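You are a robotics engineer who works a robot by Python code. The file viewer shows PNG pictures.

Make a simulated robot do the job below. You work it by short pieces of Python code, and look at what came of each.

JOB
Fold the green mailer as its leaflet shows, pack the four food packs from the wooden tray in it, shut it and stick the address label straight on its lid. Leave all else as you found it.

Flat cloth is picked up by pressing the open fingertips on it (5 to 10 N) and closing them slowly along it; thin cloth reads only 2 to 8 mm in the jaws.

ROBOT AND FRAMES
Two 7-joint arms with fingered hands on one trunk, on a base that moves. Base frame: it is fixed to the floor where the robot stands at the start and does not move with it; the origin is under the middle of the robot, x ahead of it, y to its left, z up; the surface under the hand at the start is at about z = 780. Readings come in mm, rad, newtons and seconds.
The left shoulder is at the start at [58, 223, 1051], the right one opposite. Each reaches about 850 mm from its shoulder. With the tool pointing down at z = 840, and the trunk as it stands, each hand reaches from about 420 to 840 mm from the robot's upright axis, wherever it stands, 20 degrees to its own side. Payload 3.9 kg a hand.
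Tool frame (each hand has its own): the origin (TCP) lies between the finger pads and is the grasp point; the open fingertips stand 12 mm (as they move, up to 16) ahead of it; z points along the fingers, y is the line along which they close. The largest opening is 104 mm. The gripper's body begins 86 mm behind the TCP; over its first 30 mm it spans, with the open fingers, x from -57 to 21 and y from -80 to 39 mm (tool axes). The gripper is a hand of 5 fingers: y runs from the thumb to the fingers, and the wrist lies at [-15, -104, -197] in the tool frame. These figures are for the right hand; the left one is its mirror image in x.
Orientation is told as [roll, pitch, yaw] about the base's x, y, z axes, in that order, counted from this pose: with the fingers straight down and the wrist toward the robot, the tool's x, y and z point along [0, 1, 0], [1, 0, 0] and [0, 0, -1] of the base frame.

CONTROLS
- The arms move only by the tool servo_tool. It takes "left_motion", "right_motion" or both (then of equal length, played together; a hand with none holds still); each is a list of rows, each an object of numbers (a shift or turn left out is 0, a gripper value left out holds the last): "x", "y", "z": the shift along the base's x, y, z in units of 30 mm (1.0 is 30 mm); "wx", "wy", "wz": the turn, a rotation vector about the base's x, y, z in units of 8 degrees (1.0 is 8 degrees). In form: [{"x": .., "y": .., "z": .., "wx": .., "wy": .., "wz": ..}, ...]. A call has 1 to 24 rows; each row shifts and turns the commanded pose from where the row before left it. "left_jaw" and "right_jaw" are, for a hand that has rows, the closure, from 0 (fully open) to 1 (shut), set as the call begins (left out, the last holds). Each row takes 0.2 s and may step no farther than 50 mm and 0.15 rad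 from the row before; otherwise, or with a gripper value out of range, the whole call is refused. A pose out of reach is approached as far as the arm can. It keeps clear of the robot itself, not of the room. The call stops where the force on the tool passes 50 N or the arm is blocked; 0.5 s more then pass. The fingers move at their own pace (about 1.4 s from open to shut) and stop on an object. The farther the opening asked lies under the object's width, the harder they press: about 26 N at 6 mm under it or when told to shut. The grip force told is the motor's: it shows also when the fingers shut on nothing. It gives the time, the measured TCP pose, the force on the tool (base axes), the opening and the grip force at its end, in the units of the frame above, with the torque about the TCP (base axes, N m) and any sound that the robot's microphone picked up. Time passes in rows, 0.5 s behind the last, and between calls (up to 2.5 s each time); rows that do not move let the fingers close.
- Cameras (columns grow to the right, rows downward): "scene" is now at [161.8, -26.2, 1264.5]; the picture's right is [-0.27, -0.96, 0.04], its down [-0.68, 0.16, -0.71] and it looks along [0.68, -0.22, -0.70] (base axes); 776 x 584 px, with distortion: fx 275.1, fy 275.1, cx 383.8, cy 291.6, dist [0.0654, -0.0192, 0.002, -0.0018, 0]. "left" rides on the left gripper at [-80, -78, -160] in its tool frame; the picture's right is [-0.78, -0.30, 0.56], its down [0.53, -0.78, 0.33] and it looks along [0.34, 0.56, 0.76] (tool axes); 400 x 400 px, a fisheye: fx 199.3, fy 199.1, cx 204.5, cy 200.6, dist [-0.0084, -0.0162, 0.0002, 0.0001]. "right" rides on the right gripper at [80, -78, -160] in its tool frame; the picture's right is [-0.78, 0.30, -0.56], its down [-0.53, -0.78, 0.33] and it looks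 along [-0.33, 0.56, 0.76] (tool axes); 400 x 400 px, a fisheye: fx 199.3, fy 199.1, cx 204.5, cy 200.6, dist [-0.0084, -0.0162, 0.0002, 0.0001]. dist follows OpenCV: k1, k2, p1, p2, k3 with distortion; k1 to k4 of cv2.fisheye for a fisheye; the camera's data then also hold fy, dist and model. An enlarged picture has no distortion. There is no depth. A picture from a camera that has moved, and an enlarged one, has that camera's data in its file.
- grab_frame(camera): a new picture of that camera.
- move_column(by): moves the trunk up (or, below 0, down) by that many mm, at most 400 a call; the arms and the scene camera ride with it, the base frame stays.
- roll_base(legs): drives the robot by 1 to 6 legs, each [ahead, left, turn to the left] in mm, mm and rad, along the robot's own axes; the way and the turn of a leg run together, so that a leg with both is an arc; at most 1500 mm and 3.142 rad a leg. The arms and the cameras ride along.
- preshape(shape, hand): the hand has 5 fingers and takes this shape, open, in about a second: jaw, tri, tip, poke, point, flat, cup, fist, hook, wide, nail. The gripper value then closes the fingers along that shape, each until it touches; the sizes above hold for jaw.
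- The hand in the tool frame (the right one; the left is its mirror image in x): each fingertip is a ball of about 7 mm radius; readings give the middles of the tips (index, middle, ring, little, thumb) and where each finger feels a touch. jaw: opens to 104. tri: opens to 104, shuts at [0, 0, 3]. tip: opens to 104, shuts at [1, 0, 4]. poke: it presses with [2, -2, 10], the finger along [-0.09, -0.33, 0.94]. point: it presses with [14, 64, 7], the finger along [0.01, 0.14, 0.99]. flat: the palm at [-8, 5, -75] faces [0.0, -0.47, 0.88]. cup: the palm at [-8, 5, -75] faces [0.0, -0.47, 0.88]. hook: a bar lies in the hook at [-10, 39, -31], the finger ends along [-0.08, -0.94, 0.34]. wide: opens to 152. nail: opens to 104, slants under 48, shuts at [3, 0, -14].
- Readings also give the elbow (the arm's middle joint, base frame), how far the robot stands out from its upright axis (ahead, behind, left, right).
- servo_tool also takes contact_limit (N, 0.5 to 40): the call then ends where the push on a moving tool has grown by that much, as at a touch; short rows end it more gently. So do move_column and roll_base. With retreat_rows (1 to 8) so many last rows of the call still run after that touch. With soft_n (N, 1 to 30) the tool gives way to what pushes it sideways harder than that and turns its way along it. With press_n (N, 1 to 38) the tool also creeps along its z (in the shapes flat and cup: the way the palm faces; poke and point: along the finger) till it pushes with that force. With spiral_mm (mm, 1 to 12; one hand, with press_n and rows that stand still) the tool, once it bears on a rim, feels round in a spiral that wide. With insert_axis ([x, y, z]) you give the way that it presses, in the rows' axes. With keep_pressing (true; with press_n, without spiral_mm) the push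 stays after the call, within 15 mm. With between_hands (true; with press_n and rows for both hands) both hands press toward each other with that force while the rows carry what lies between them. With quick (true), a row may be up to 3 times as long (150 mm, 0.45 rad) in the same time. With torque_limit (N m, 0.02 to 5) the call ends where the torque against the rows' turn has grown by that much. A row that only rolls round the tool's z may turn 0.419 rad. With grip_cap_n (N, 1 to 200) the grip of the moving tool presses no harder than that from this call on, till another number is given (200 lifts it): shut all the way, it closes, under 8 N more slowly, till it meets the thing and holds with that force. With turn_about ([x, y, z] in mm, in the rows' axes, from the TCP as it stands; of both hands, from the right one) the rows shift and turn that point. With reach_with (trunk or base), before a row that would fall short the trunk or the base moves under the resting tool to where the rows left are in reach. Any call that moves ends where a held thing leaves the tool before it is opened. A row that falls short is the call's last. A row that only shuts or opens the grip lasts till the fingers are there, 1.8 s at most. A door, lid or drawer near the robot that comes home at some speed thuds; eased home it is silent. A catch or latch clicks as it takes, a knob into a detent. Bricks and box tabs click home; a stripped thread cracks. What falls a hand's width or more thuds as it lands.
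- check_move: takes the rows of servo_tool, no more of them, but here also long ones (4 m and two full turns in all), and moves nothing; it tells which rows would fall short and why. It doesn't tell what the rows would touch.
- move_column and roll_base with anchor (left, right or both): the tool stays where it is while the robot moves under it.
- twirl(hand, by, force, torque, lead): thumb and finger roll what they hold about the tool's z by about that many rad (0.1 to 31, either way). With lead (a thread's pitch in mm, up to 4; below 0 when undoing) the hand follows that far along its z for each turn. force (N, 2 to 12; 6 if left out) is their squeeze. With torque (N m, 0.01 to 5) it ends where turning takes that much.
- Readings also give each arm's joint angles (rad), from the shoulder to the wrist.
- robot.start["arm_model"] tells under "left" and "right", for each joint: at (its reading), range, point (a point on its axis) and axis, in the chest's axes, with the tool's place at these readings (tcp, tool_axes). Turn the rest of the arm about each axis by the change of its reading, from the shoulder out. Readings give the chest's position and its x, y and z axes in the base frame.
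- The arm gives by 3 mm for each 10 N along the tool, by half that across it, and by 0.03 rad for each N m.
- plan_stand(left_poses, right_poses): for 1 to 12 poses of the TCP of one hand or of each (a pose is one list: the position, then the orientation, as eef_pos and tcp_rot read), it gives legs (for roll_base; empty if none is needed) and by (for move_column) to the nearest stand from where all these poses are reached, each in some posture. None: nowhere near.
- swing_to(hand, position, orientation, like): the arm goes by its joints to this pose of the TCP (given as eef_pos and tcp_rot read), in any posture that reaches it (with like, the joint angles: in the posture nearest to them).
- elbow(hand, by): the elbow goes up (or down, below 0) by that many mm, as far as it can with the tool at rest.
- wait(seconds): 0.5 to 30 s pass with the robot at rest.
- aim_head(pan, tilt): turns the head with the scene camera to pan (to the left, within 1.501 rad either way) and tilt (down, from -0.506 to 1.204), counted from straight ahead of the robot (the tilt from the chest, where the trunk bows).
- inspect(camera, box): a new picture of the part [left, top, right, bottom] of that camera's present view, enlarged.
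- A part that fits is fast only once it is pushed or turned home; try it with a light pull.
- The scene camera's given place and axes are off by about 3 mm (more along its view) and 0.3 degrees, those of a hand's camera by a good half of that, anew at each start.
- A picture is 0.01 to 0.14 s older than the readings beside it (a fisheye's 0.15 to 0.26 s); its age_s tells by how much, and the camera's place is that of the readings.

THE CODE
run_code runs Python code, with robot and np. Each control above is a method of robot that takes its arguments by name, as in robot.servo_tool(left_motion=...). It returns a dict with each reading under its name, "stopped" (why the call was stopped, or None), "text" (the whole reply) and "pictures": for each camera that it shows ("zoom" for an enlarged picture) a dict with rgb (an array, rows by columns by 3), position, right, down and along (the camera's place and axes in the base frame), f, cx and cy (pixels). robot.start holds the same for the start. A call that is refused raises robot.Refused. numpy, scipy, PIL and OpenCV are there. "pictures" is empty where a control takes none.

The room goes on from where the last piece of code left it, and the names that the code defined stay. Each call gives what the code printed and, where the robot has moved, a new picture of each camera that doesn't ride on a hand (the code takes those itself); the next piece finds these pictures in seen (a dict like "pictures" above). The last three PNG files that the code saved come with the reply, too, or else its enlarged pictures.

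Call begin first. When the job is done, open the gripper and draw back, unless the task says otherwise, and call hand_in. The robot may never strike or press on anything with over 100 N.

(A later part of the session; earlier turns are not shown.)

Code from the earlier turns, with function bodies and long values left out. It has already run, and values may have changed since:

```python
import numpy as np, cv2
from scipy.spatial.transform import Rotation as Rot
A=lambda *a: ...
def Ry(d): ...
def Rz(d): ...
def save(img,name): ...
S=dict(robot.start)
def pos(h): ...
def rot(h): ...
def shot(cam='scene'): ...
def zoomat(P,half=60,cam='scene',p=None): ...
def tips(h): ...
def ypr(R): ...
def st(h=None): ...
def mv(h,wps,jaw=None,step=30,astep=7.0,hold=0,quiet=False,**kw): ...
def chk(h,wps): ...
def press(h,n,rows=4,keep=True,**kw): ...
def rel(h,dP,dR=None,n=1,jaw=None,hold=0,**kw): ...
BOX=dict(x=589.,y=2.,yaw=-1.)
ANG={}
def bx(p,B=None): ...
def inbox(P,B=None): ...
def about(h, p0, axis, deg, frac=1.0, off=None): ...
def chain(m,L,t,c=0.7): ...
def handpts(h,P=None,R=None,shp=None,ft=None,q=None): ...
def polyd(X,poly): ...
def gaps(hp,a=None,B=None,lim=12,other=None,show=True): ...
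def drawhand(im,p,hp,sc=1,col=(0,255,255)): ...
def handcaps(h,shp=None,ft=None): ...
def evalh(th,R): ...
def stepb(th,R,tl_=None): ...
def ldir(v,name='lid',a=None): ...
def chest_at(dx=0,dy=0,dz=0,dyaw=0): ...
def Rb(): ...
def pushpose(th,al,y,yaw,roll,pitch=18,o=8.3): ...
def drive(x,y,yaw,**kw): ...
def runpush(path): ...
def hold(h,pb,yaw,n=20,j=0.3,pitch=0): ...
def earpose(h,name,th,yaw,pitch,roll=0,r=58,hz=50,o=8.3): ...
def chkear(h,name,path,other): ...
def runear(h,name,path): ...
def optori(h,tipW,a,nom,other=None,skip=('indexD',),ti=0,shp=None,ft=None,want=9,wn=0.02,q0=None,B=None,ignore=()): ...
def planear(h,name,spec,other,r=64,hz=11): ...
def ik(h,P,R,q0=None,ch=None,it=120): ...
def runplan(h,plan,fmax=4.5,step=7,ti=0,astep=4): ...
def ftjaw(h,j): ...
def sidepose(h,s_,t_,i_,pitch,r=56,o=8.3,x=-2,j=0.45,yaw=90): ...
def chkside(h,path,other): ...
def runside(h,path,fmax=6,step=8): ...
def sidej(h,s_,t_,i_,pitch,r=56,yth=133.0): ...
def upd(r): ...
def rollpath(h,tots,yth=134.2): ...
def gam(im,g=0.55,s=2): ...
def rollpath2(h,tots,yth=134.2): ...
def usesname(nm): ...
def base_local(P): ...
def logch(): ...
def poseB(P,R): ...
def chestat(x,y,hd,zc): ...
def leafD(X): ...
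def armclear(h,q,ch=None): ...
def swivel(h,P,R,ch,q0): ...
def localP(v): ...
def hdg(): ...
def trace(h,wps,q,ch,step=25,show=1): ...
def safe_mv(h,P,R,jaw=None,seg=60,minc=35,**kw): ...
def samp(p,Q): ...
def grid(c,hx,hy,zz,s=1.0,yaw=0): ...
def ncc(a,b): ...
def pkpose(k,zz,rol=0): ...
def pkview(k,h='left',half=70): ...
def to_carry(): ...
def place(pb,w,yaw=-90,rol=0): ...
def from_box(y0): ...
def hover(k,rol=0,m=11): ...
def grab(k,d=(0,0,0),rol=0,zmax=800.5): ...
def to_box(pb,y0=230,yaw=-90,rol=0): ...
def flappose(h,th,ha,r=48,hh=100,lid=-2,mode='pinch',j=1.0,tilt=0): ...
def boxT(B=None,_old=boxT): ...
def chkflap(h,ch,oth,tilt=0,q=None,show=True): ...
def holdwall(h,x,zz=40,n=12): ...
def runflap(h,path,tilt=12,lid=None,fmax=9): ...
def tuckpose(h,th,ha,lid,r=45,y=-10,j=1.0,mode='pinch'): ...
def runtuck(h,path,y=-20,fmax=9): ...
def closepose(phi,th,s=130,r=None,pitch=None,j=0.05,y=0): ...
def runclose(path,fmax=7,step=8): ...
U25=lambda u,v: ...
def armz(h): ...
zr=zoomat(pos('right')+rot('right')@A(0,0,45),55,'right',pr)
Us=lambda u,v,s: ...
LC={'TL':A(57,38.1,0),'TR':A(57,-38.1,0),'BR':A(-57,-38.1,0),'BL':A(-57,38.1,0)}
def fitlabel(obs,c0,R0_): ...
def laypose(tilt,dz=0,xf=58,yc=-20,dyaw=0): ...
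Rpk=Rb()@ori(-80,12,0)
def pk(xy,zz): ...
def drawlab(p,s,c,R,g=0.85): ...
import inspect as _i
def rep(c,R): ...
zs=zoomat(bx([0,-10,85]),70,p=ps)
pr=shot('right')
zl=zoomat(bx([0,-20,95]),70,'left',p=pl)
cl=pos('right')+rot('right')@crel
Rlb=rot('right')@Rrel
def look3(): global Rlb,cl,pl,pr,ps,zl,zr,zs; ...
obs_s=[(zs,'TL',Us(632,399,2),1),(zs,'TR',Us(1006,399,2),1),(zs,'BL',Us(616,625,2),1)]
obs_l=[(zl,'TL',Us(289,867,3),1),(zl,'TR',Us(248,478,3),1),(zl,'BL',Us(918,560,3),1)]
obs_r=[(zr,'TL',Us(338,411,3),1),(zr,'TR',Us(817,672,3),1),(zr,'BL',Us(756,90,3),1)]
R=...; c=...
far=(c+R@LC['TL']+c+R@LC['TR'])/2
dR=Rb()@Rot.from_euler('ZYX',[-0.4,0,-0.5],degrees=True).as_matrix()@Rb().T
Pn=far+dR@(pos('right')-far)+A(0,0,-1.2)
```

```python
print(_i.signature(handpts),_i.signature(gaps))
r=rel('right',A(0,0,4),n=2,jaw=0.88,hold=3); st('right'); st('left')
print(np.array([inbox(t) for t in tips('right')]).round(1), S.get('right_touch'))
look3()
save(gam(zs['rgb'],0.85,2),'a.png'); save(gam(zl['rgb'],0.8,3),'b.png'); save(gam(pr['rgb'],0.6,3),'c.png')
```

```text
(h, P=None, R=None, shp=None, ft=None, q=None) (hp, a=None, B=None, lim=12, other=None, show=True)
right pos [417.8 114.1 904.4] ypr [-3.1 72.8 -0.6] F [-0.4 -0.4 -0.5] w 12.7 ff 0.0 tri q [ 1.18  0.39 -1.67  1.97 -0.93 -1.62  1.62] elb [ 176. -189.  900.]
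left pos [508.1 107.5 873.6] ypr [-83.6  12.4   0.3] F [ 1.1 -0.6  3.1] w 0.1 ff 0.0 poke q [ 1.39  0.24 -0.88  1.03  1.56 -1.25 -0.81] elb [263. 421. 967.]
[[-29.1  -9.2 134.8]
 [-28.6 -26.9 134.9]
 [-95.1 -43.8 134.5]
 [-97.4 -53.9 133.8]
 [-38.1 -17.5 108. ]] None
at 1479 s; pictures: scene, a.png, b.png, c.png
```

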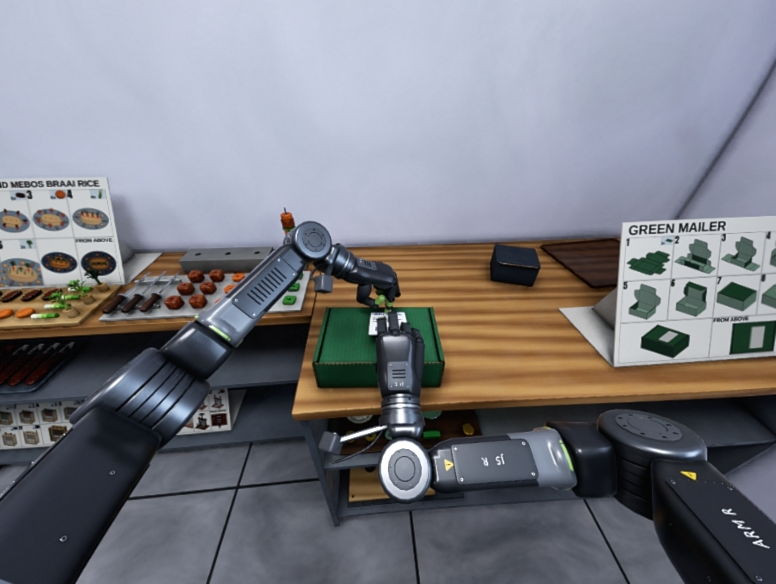

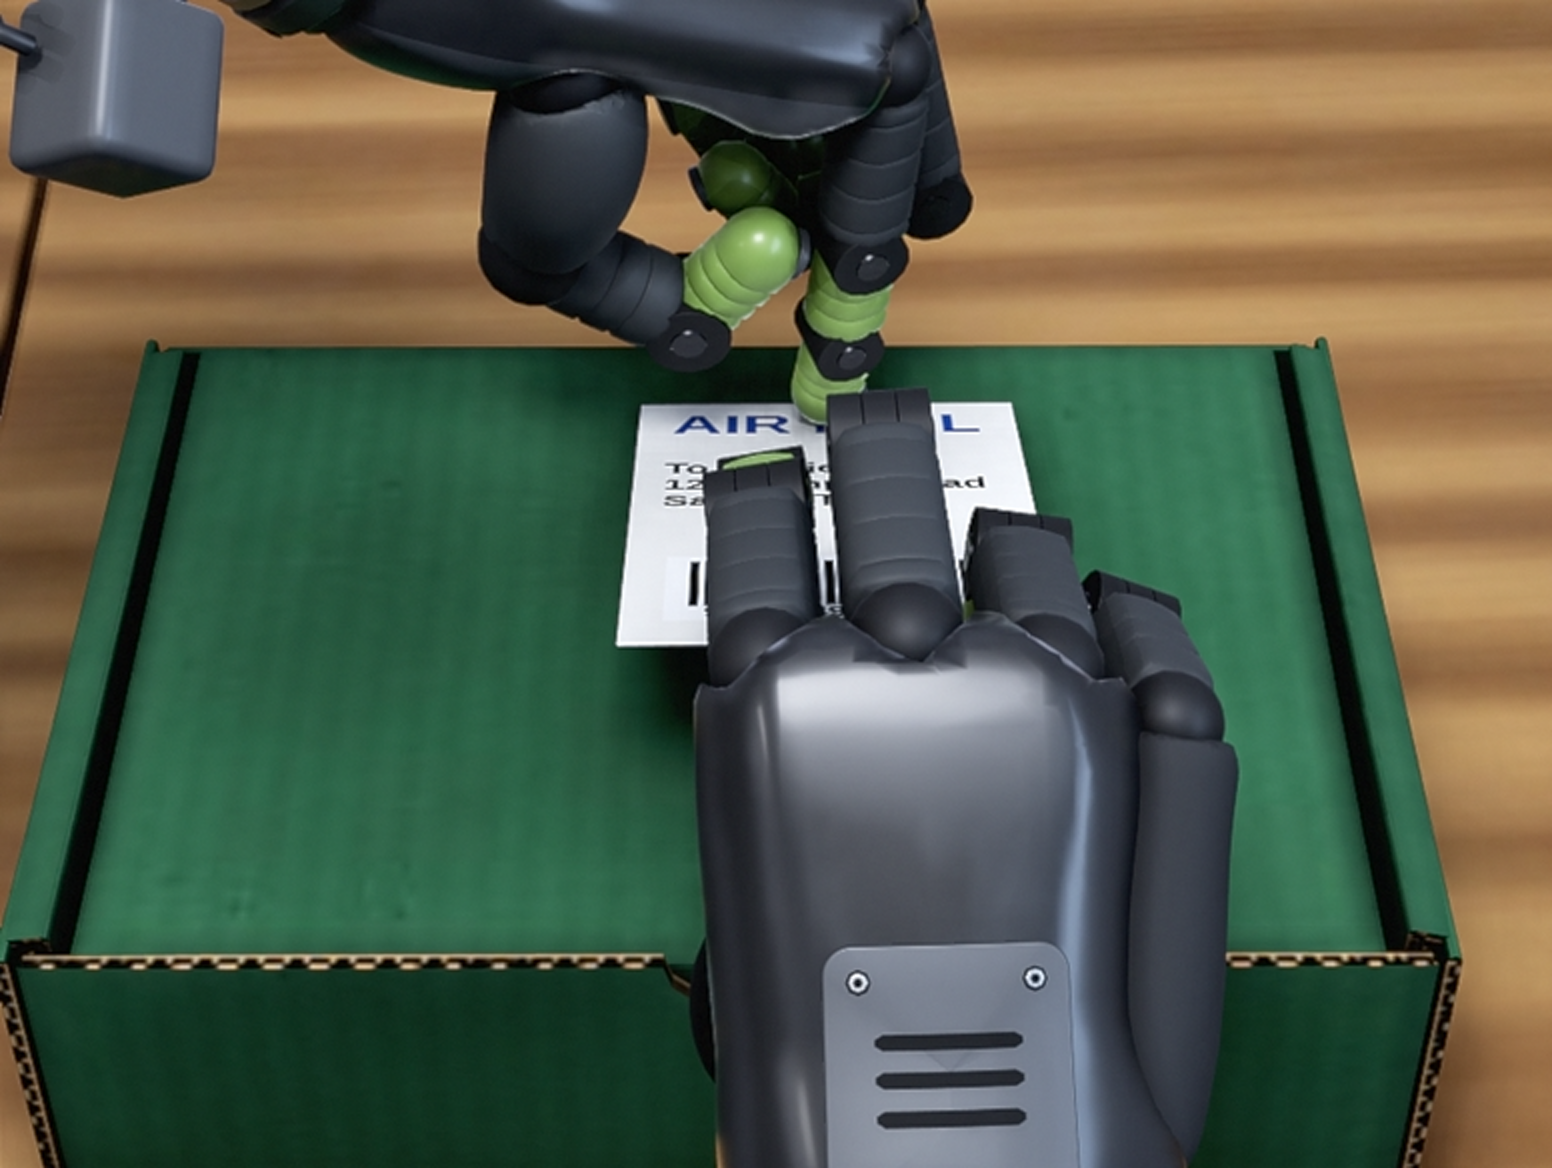

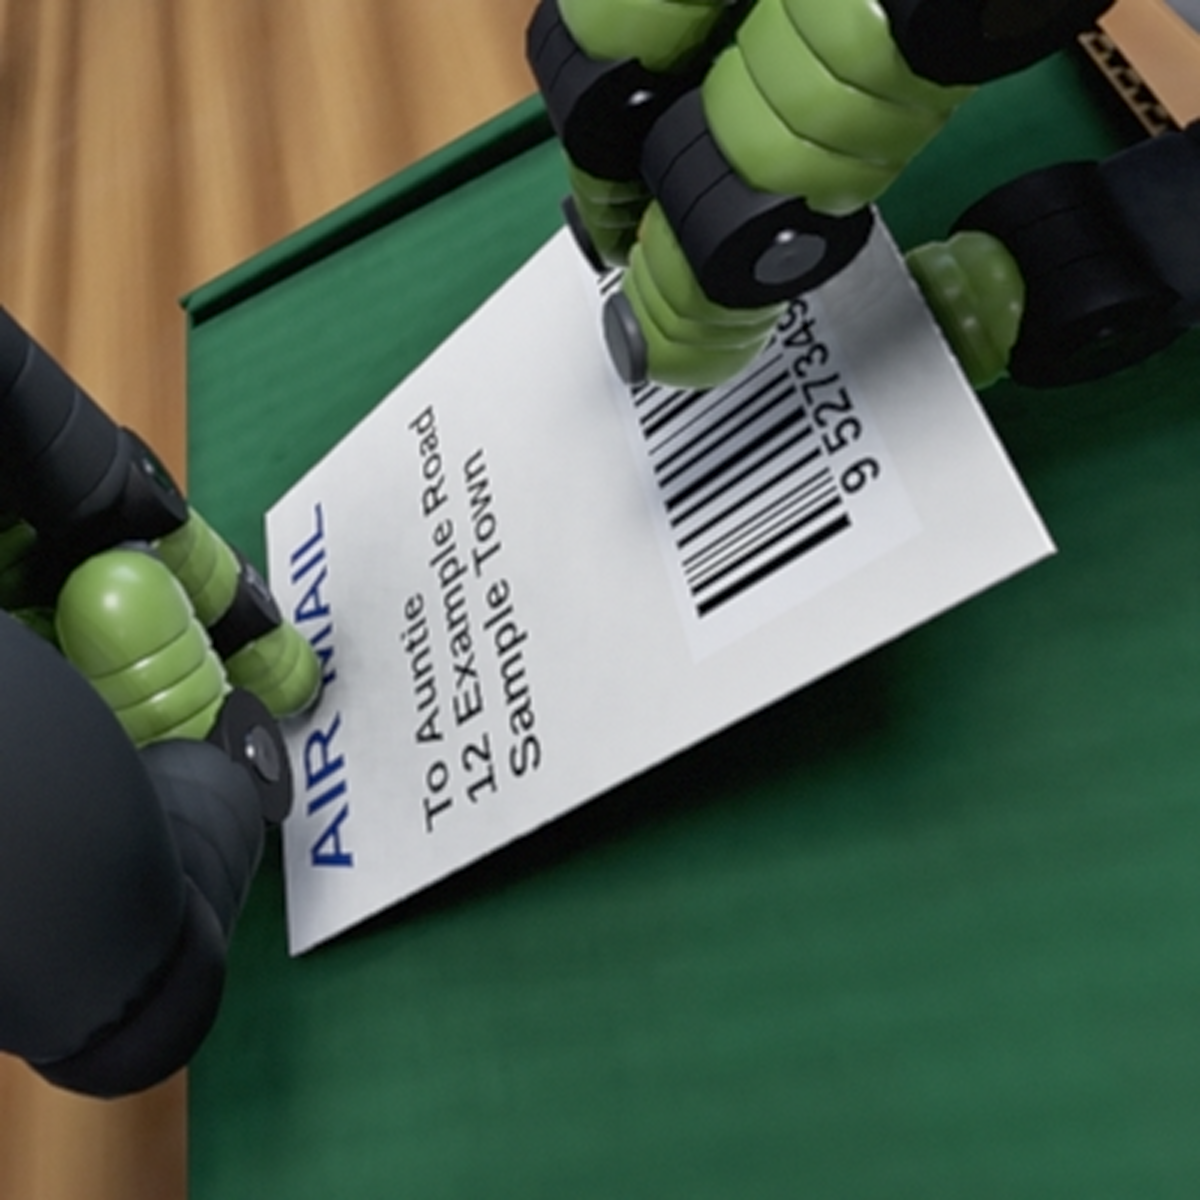

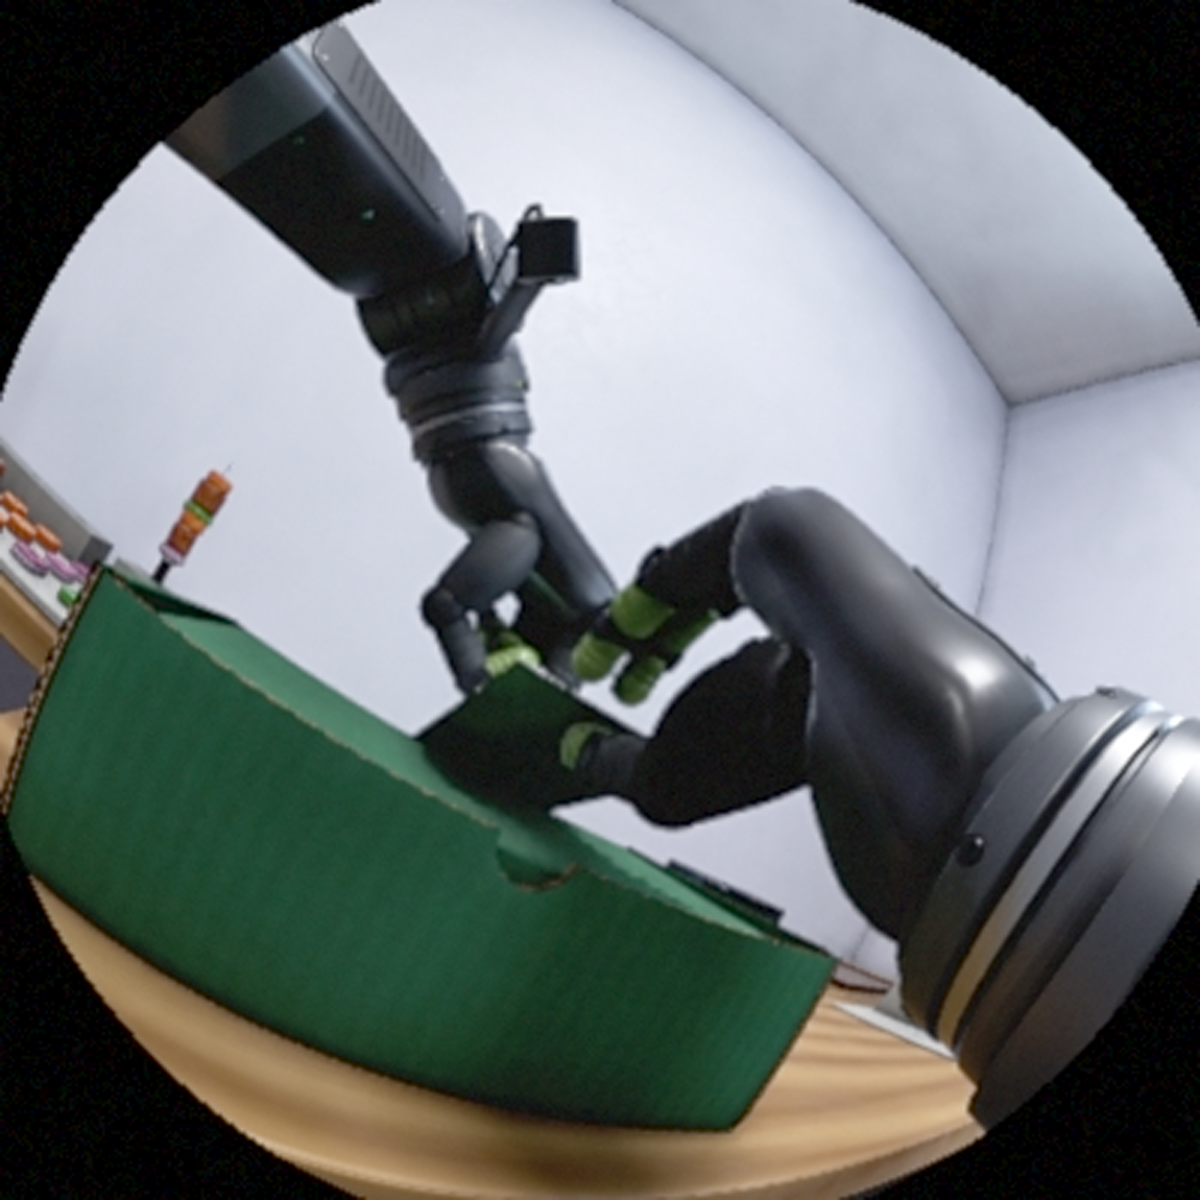

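```python
ftr=np.array([rot('right').T@(t-pos('right')) for t in tips('right')]); print(ftr.round(1))
Rnow=rot('right').copy()
def thp(x,z,dp,y=-17.5):
    R_=Rb()@Ry(dp)@Rb().T@Rnow; return bx([x,y,z])-R_@ftr[4],R_
W_=[thp(-41,103,9),thp(-45,97,18),thp(-49,92,25),thp(-55,90.5,27),thp(-68,91.5,27)]
print('now'); gaps(handpts('right',pos('right'),rot('right'),'tri',ftr),ANG,lim=14)
for P,R_ in W_:
    print(inbox(P).round(1),ypr(R_), 'fing',inbox(P+R_@ftr[0]).round(1)); gaps(handpts('right',P,R_,'tri',ftr),ANG,lim=14,other=handpts('left'))
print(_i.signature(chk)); chk('right',W_)
```

```text
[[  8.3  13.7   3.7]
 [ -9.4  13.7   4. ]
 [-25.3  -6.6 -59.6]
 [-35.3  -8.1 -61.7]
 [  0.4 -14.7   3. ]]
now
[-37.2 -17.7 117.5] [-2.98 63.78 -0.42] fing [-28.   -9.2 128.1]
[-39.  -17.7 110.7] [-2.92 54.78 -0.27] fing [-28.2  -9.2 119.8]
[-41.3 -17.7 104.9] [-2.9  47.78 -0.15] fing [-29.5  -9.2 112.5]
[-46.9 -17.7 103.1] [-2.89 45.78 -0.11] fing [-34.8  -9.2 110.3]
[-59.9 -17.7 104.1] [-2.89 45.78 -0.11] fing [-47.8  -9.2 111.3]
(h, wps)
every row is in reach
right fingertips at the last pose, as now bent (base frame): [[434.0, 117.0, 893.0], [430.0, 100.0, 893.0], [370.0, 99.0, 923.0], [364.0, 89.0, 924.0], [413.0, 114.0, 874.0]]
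at 1479 s; pictures: scene
```

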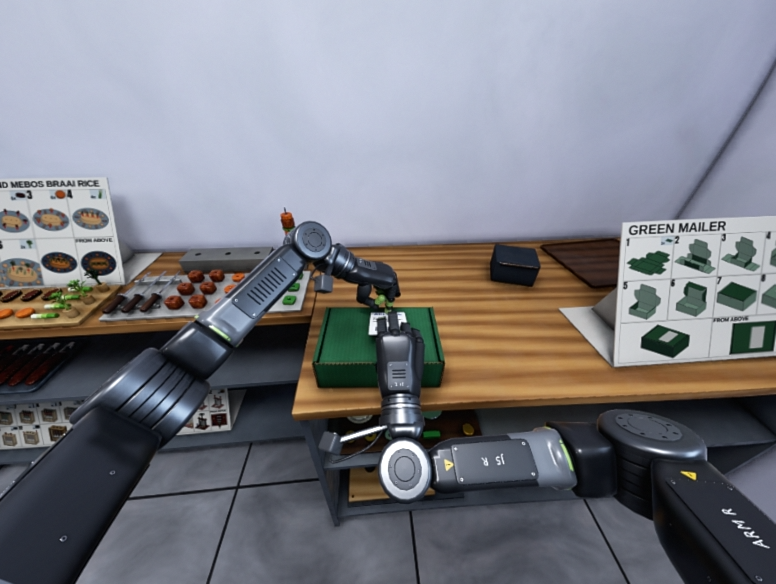

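```python
print('now',gaps(handpts('right',pos('right'),rot('right'),'tri',ftr),ANG,lim=14))
for P,R_ in W_:
    print(gaps(handpts('right',P,R_,'tri',ftr),ANG,lim=14,other=handpts('left')))
mv('right',W_[:2],step=2,astep=2,hold=2); st('left')
print(np.array([inbox(t) for t in tips('right')]).round(1))
look3()
save(gam(zs['rgb'],0.85,2),'a.png'); save(gam(zl['rgb'],0.8,3),'b.png'); save(gam(pr['rgb'],0.6,3),'c.png')
```

```text
now thumbP-f:13.6

thumbD-lid:13.3
thumbD-lid:8.4, thumbP-f:12.6
thumbD-lid:7.0, thumbP-f:10.7, thumbD-f:11.8, thumbD-tuck:13.2
thumbD-f:8.3, thumbD-lid:8.4, thumbD-tuck:9.7
right pos [415.3 113.8 892.2] ypr [-3.1 54.6 -0.2] F [-0.8 -0.2 -0.2] w 12.7 ff 0.1 tri q [ 1.2   0.39 -1.53  2.09 -0.55 -1.63  1.47] elb [ 179. -192.  907.]
left pos [507.1 109.6 872.4] ypr [-83.6  12.4   0.3] F [0.9 1.9 2.7] w 0.1 ff 0.1 poke q [ 1.38  0.24 -0.88  1.04  1.56 -1.25 -0.8 ] elb [262. 420. 967.]
[[-28.2  -9.7 119.7]
 [-27.7 -27.4 119.6]
 [-88.4 -45.  137.4]
 [-93.5 -54.2 140. ]
 [-45.1 -18.   97. ]]
at 1482 s; pictures: scene, a.png, b.png, c.png
```

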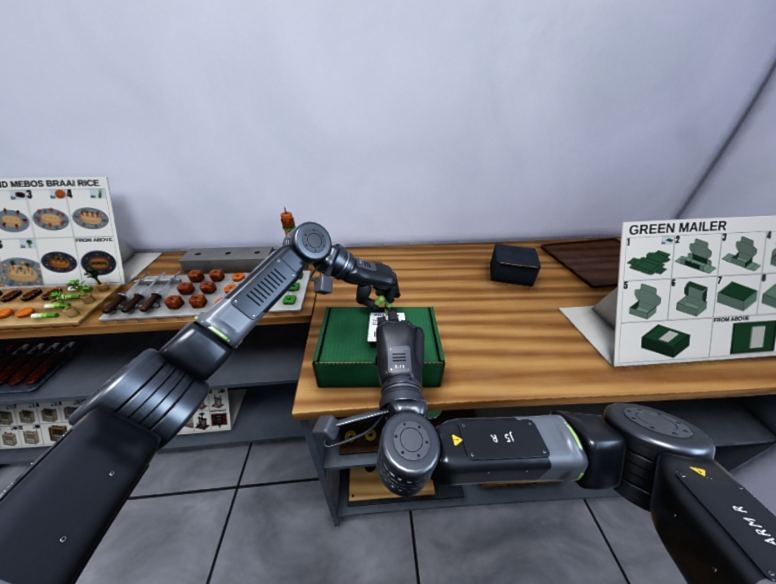

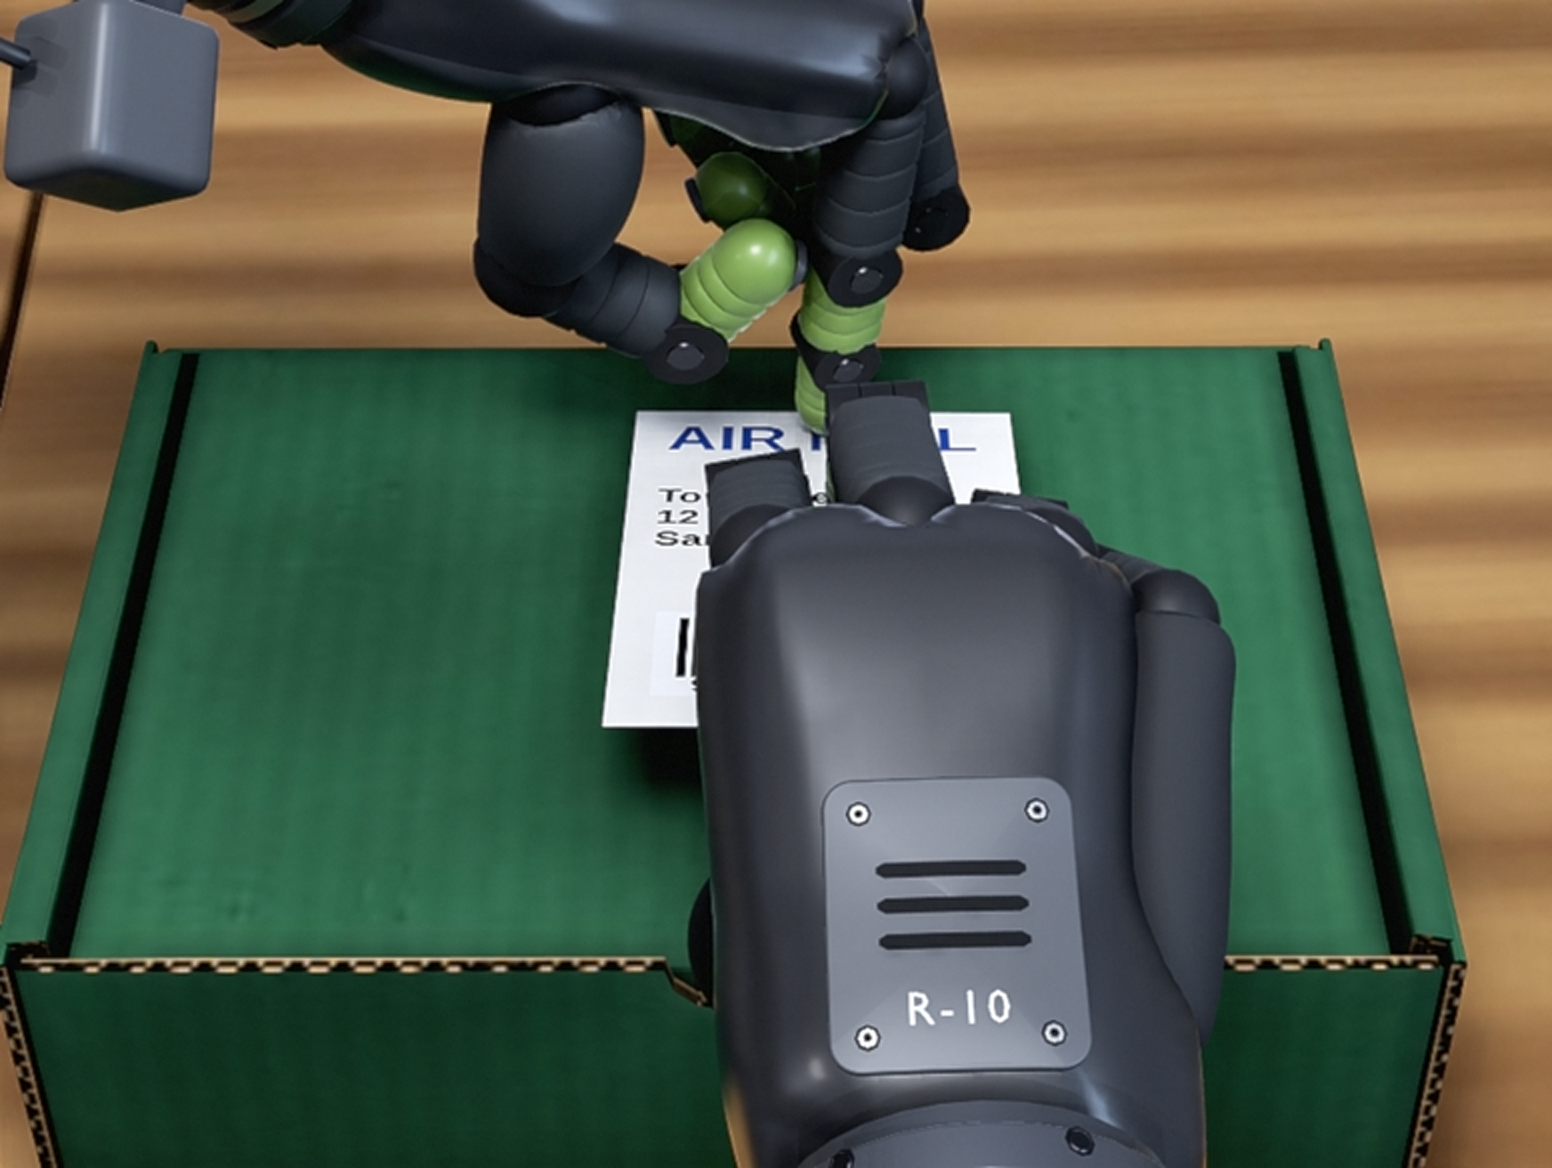

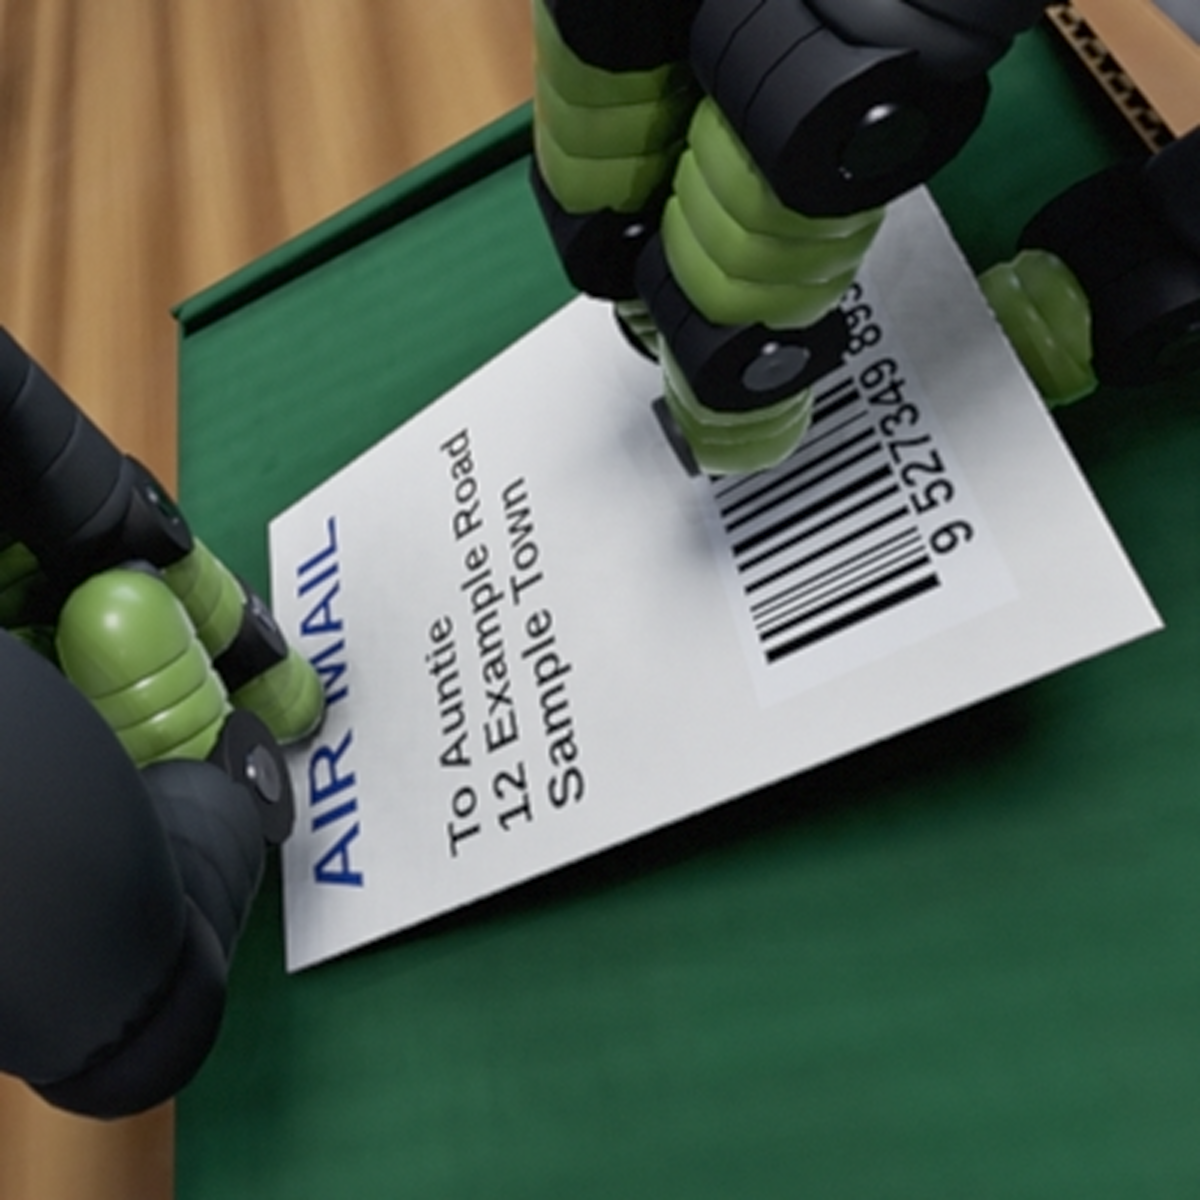

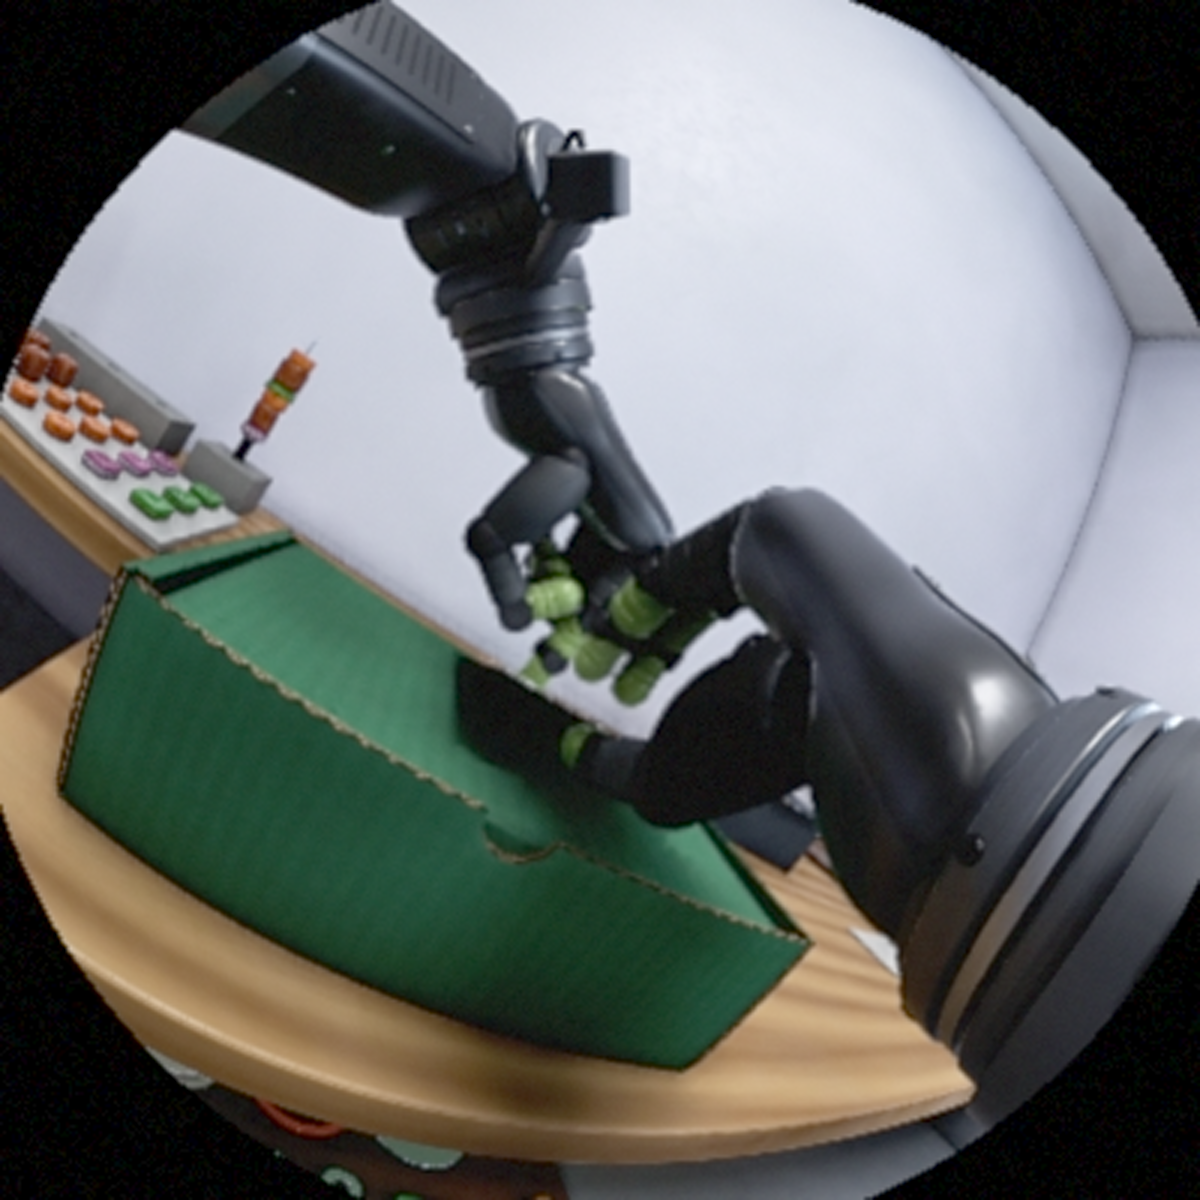

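```python
mv('right',W_[2:]+[thp(-74,93,27)],step=2,astep=2,hold=2); st('left')
print(np.array([inbox(t) for t in tips('right')]).round(1))
look3()
save(gam(zs['rgb'],0.85,2),'a.png'); save(gam(zl['rgb'],0.8,3),'b.png'); save(gam(pr['rgb'],0.6,3),'c.png')
```

```text
right pos [388.9 116.5 887.7] ypr [-3.  46.1 -0. ] F [0.1 0.5 0.3] w 12.8 ff 0.1 tri q [ 1.19  0.38 -1.47  2.17 -0.38 -1.72  1.4 ] elb [ 180. -185.  905.]
left pos [506.7 107.9 870.7] ypr [-83.5  12.5   0.3] F [-0.3 -0.4  4. ] w 0.1 ff 0.0 poke q [ 1.38  0.24 -0.88  1.04  1.56 -1.25 -0.81] elb [261. 420. 965.]
[[ -53.6   -8.8  113.5]
 [ -53.1  -26.5  113.3]
 [-110.4  -44.1  139.8]
 [-115.1  -53.3  143.2]
 [ -73.6  -17.    93.5]]
at 1487 s; pictures: scene, a.png, b.png, c.png
```

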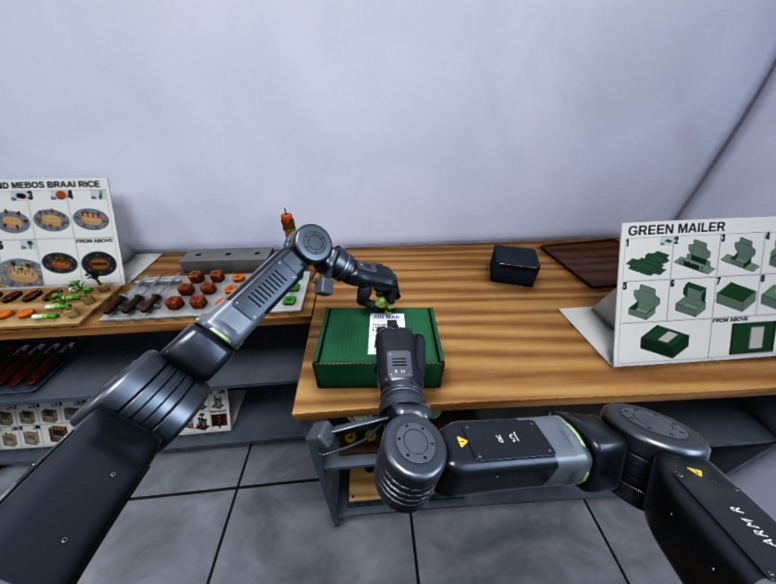

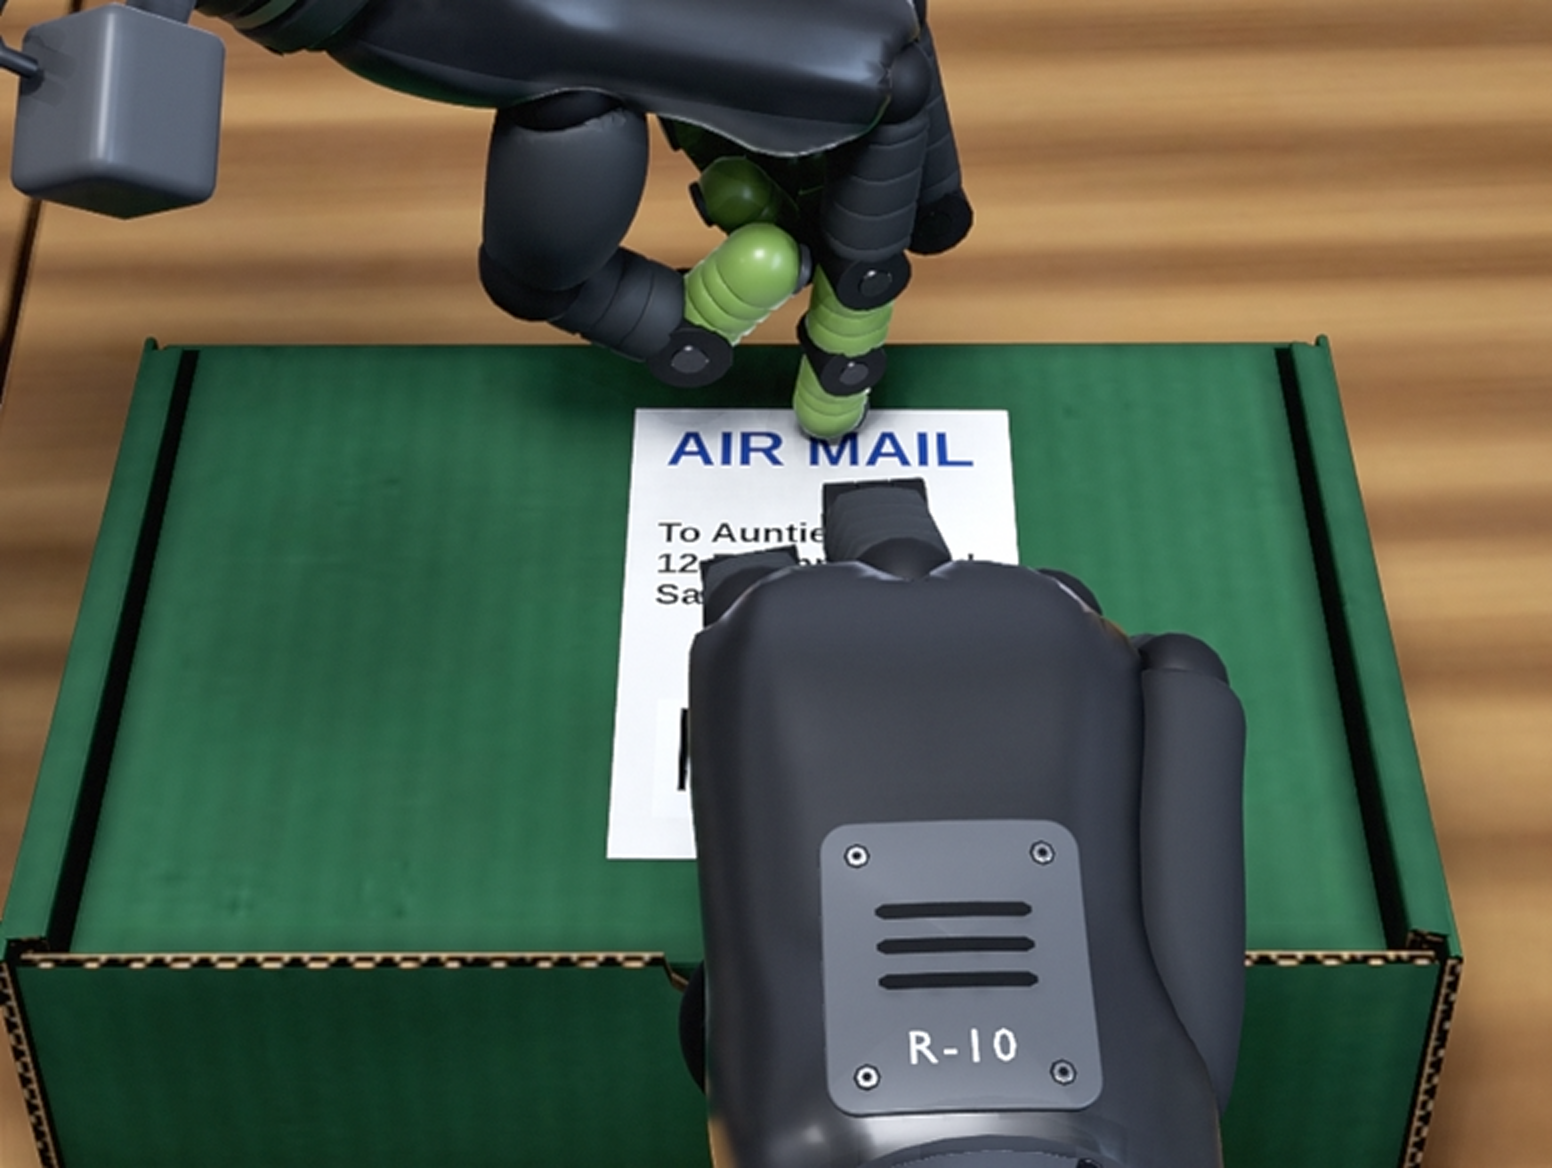

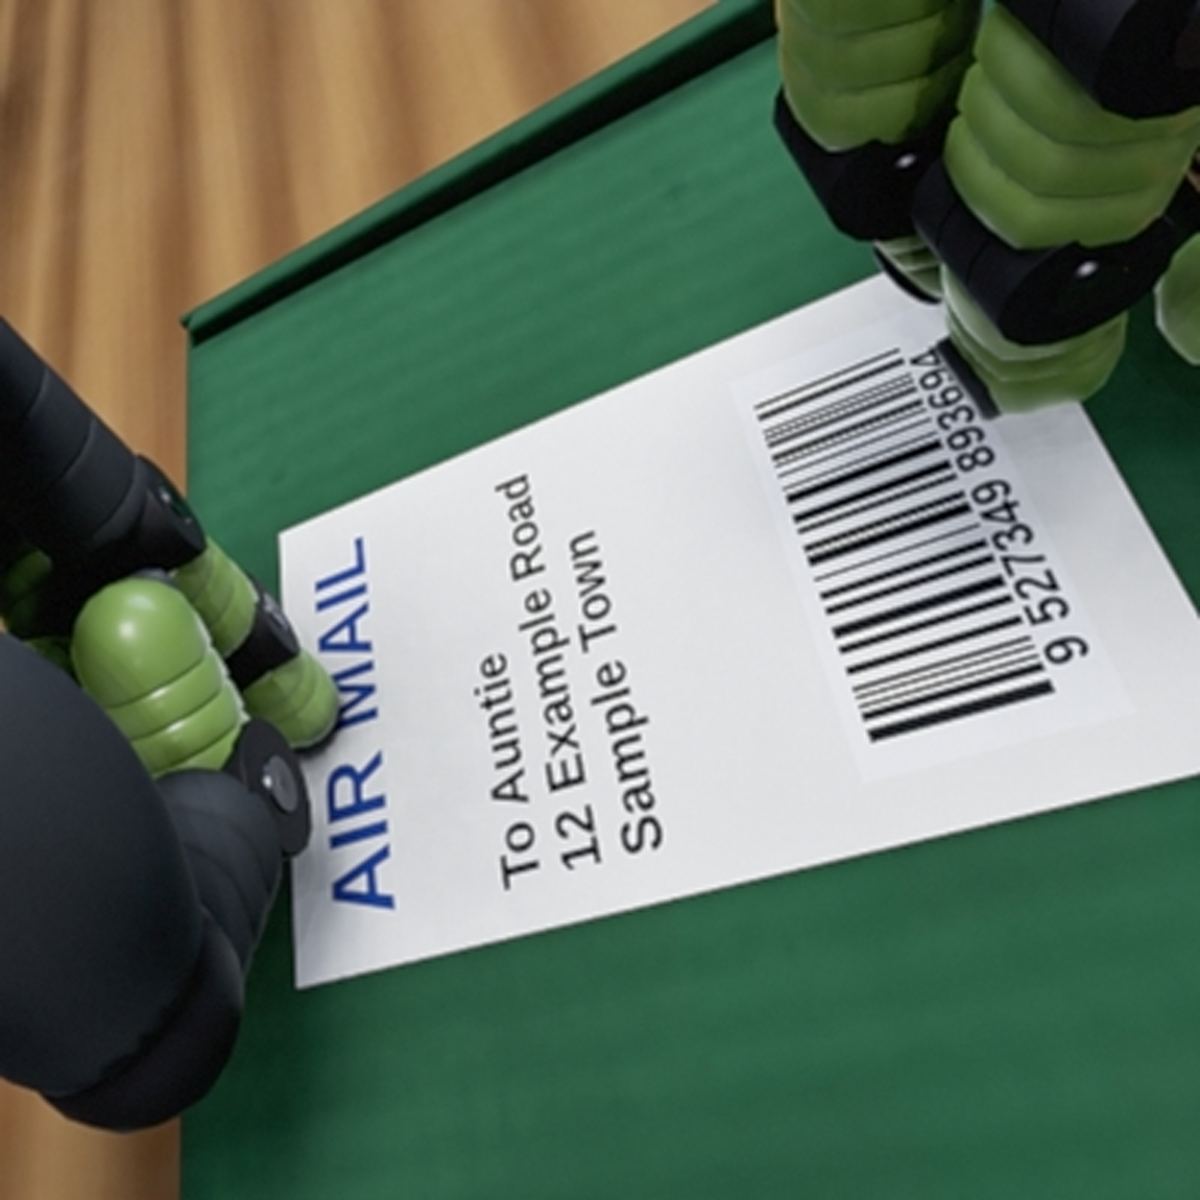

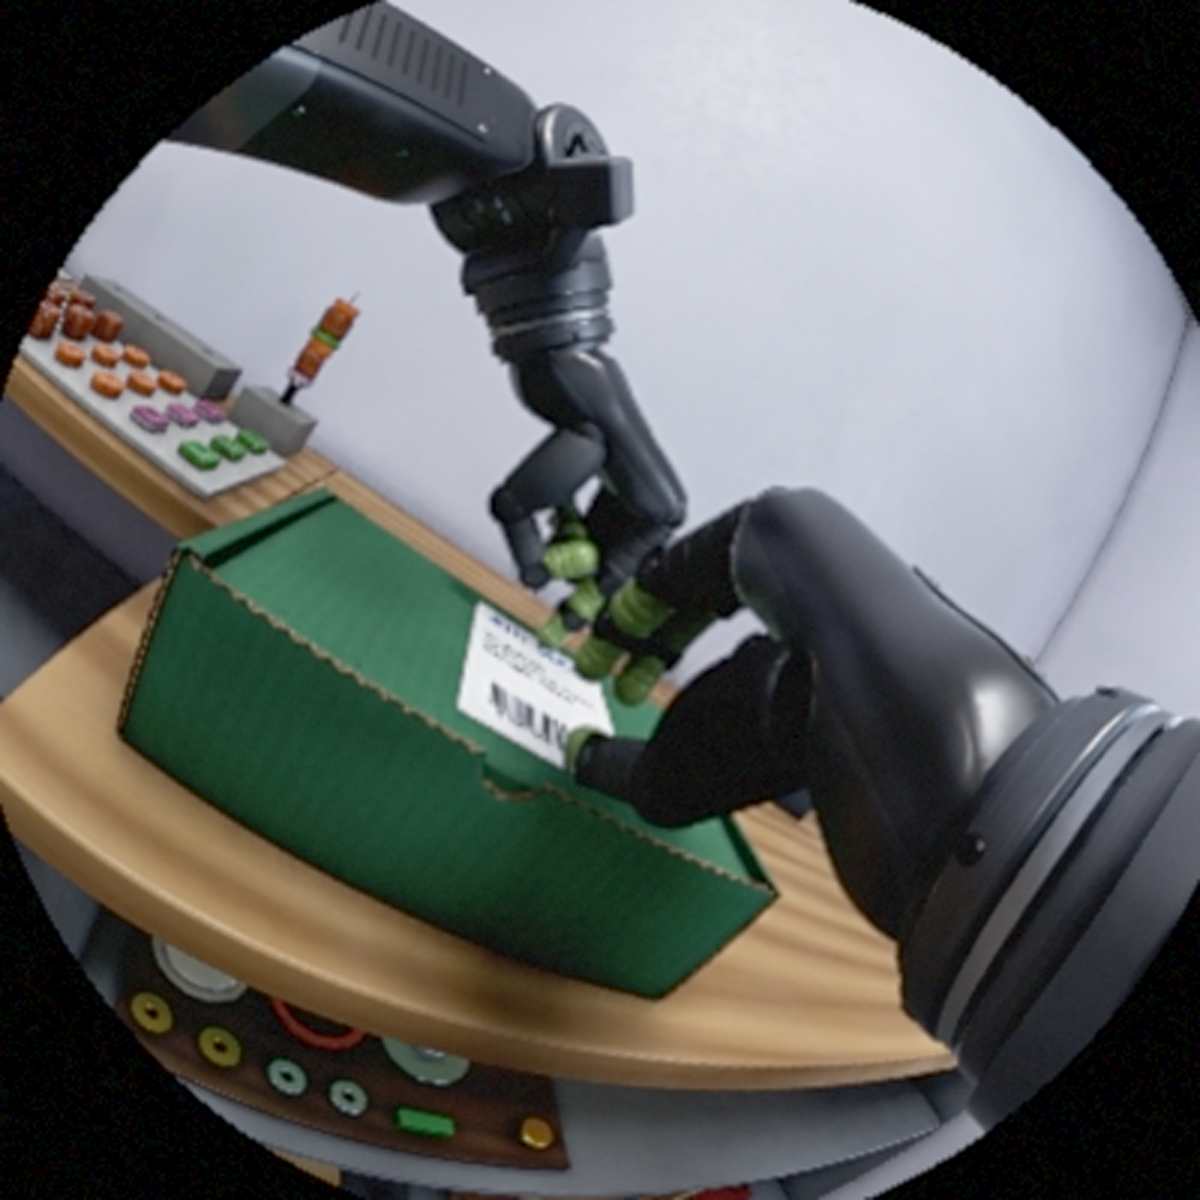

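```python
Rr_=rot('right').copy()
W2=[(pos('right')+A(0,0,40),Rr_),(A(420,-90,960),Rz(15)@Rr_)]
chk('right',W2)
mv('right',W2,step=15,hold=1); st('left')
ps=shot('scene'); zs=zoomat(bx([0,0,79]),66,p=ps)
def ortho(zs,s=4):
    Q=grid(bx([0,0,0]),100,140,0,s,BOX[2] if not isinstance(BOX,dict) else BOX['yaw'])
    xb=((Q[...,0]-bx([0,0,0])[0])*Rb()[0,0]+(Q[...,1]-bx([0,0,0])[1])*Rb()[1,0])
    Q[...,2]=bx([0,0,79.6])[2]-(79-xb)*np.tan(np.radians(1.5))
    return samp(zs,Q)
print(BOX)
O=ortho(zs); save(gam(zs['rgb'],0.85,2),'a.png'); save(O,'b.png')
```

```text
every row is in reach
right fingertips at the last pose, as now bent (base frame): [[418.0, -86.0, 967.0], [419.0, -103.0, 967.0], [362.0, -120.0, 994.0], [357.0, -132.0, 998.0], [398.0, -95.0, 947.0]]
right pos [419.  -88.4 960.6] ypr [12.  45.7 -0.1] F [-0.3 -0.6  0.1] w 12.8 ff 0.0 tri q [ 1.28  1.24 -1.2   2.26  0.1  -0.73  1.35] elb [  15. -379. 1016.]
left pos [506.3 108.  870.3] ypr [-83.6  12.3   0.3] F [0.  0.  2.3] w 0.1 ff 0.0 poke q [ 1.38  0.24 -0.88  1.04  1.56 -1.25 -0.81] elb [263. 420. 965.]
{'x': 455.5, 'y': 129.3, 'yaw': -3.9}
at 1492 s; pictures: scene, a.png, b.png
```

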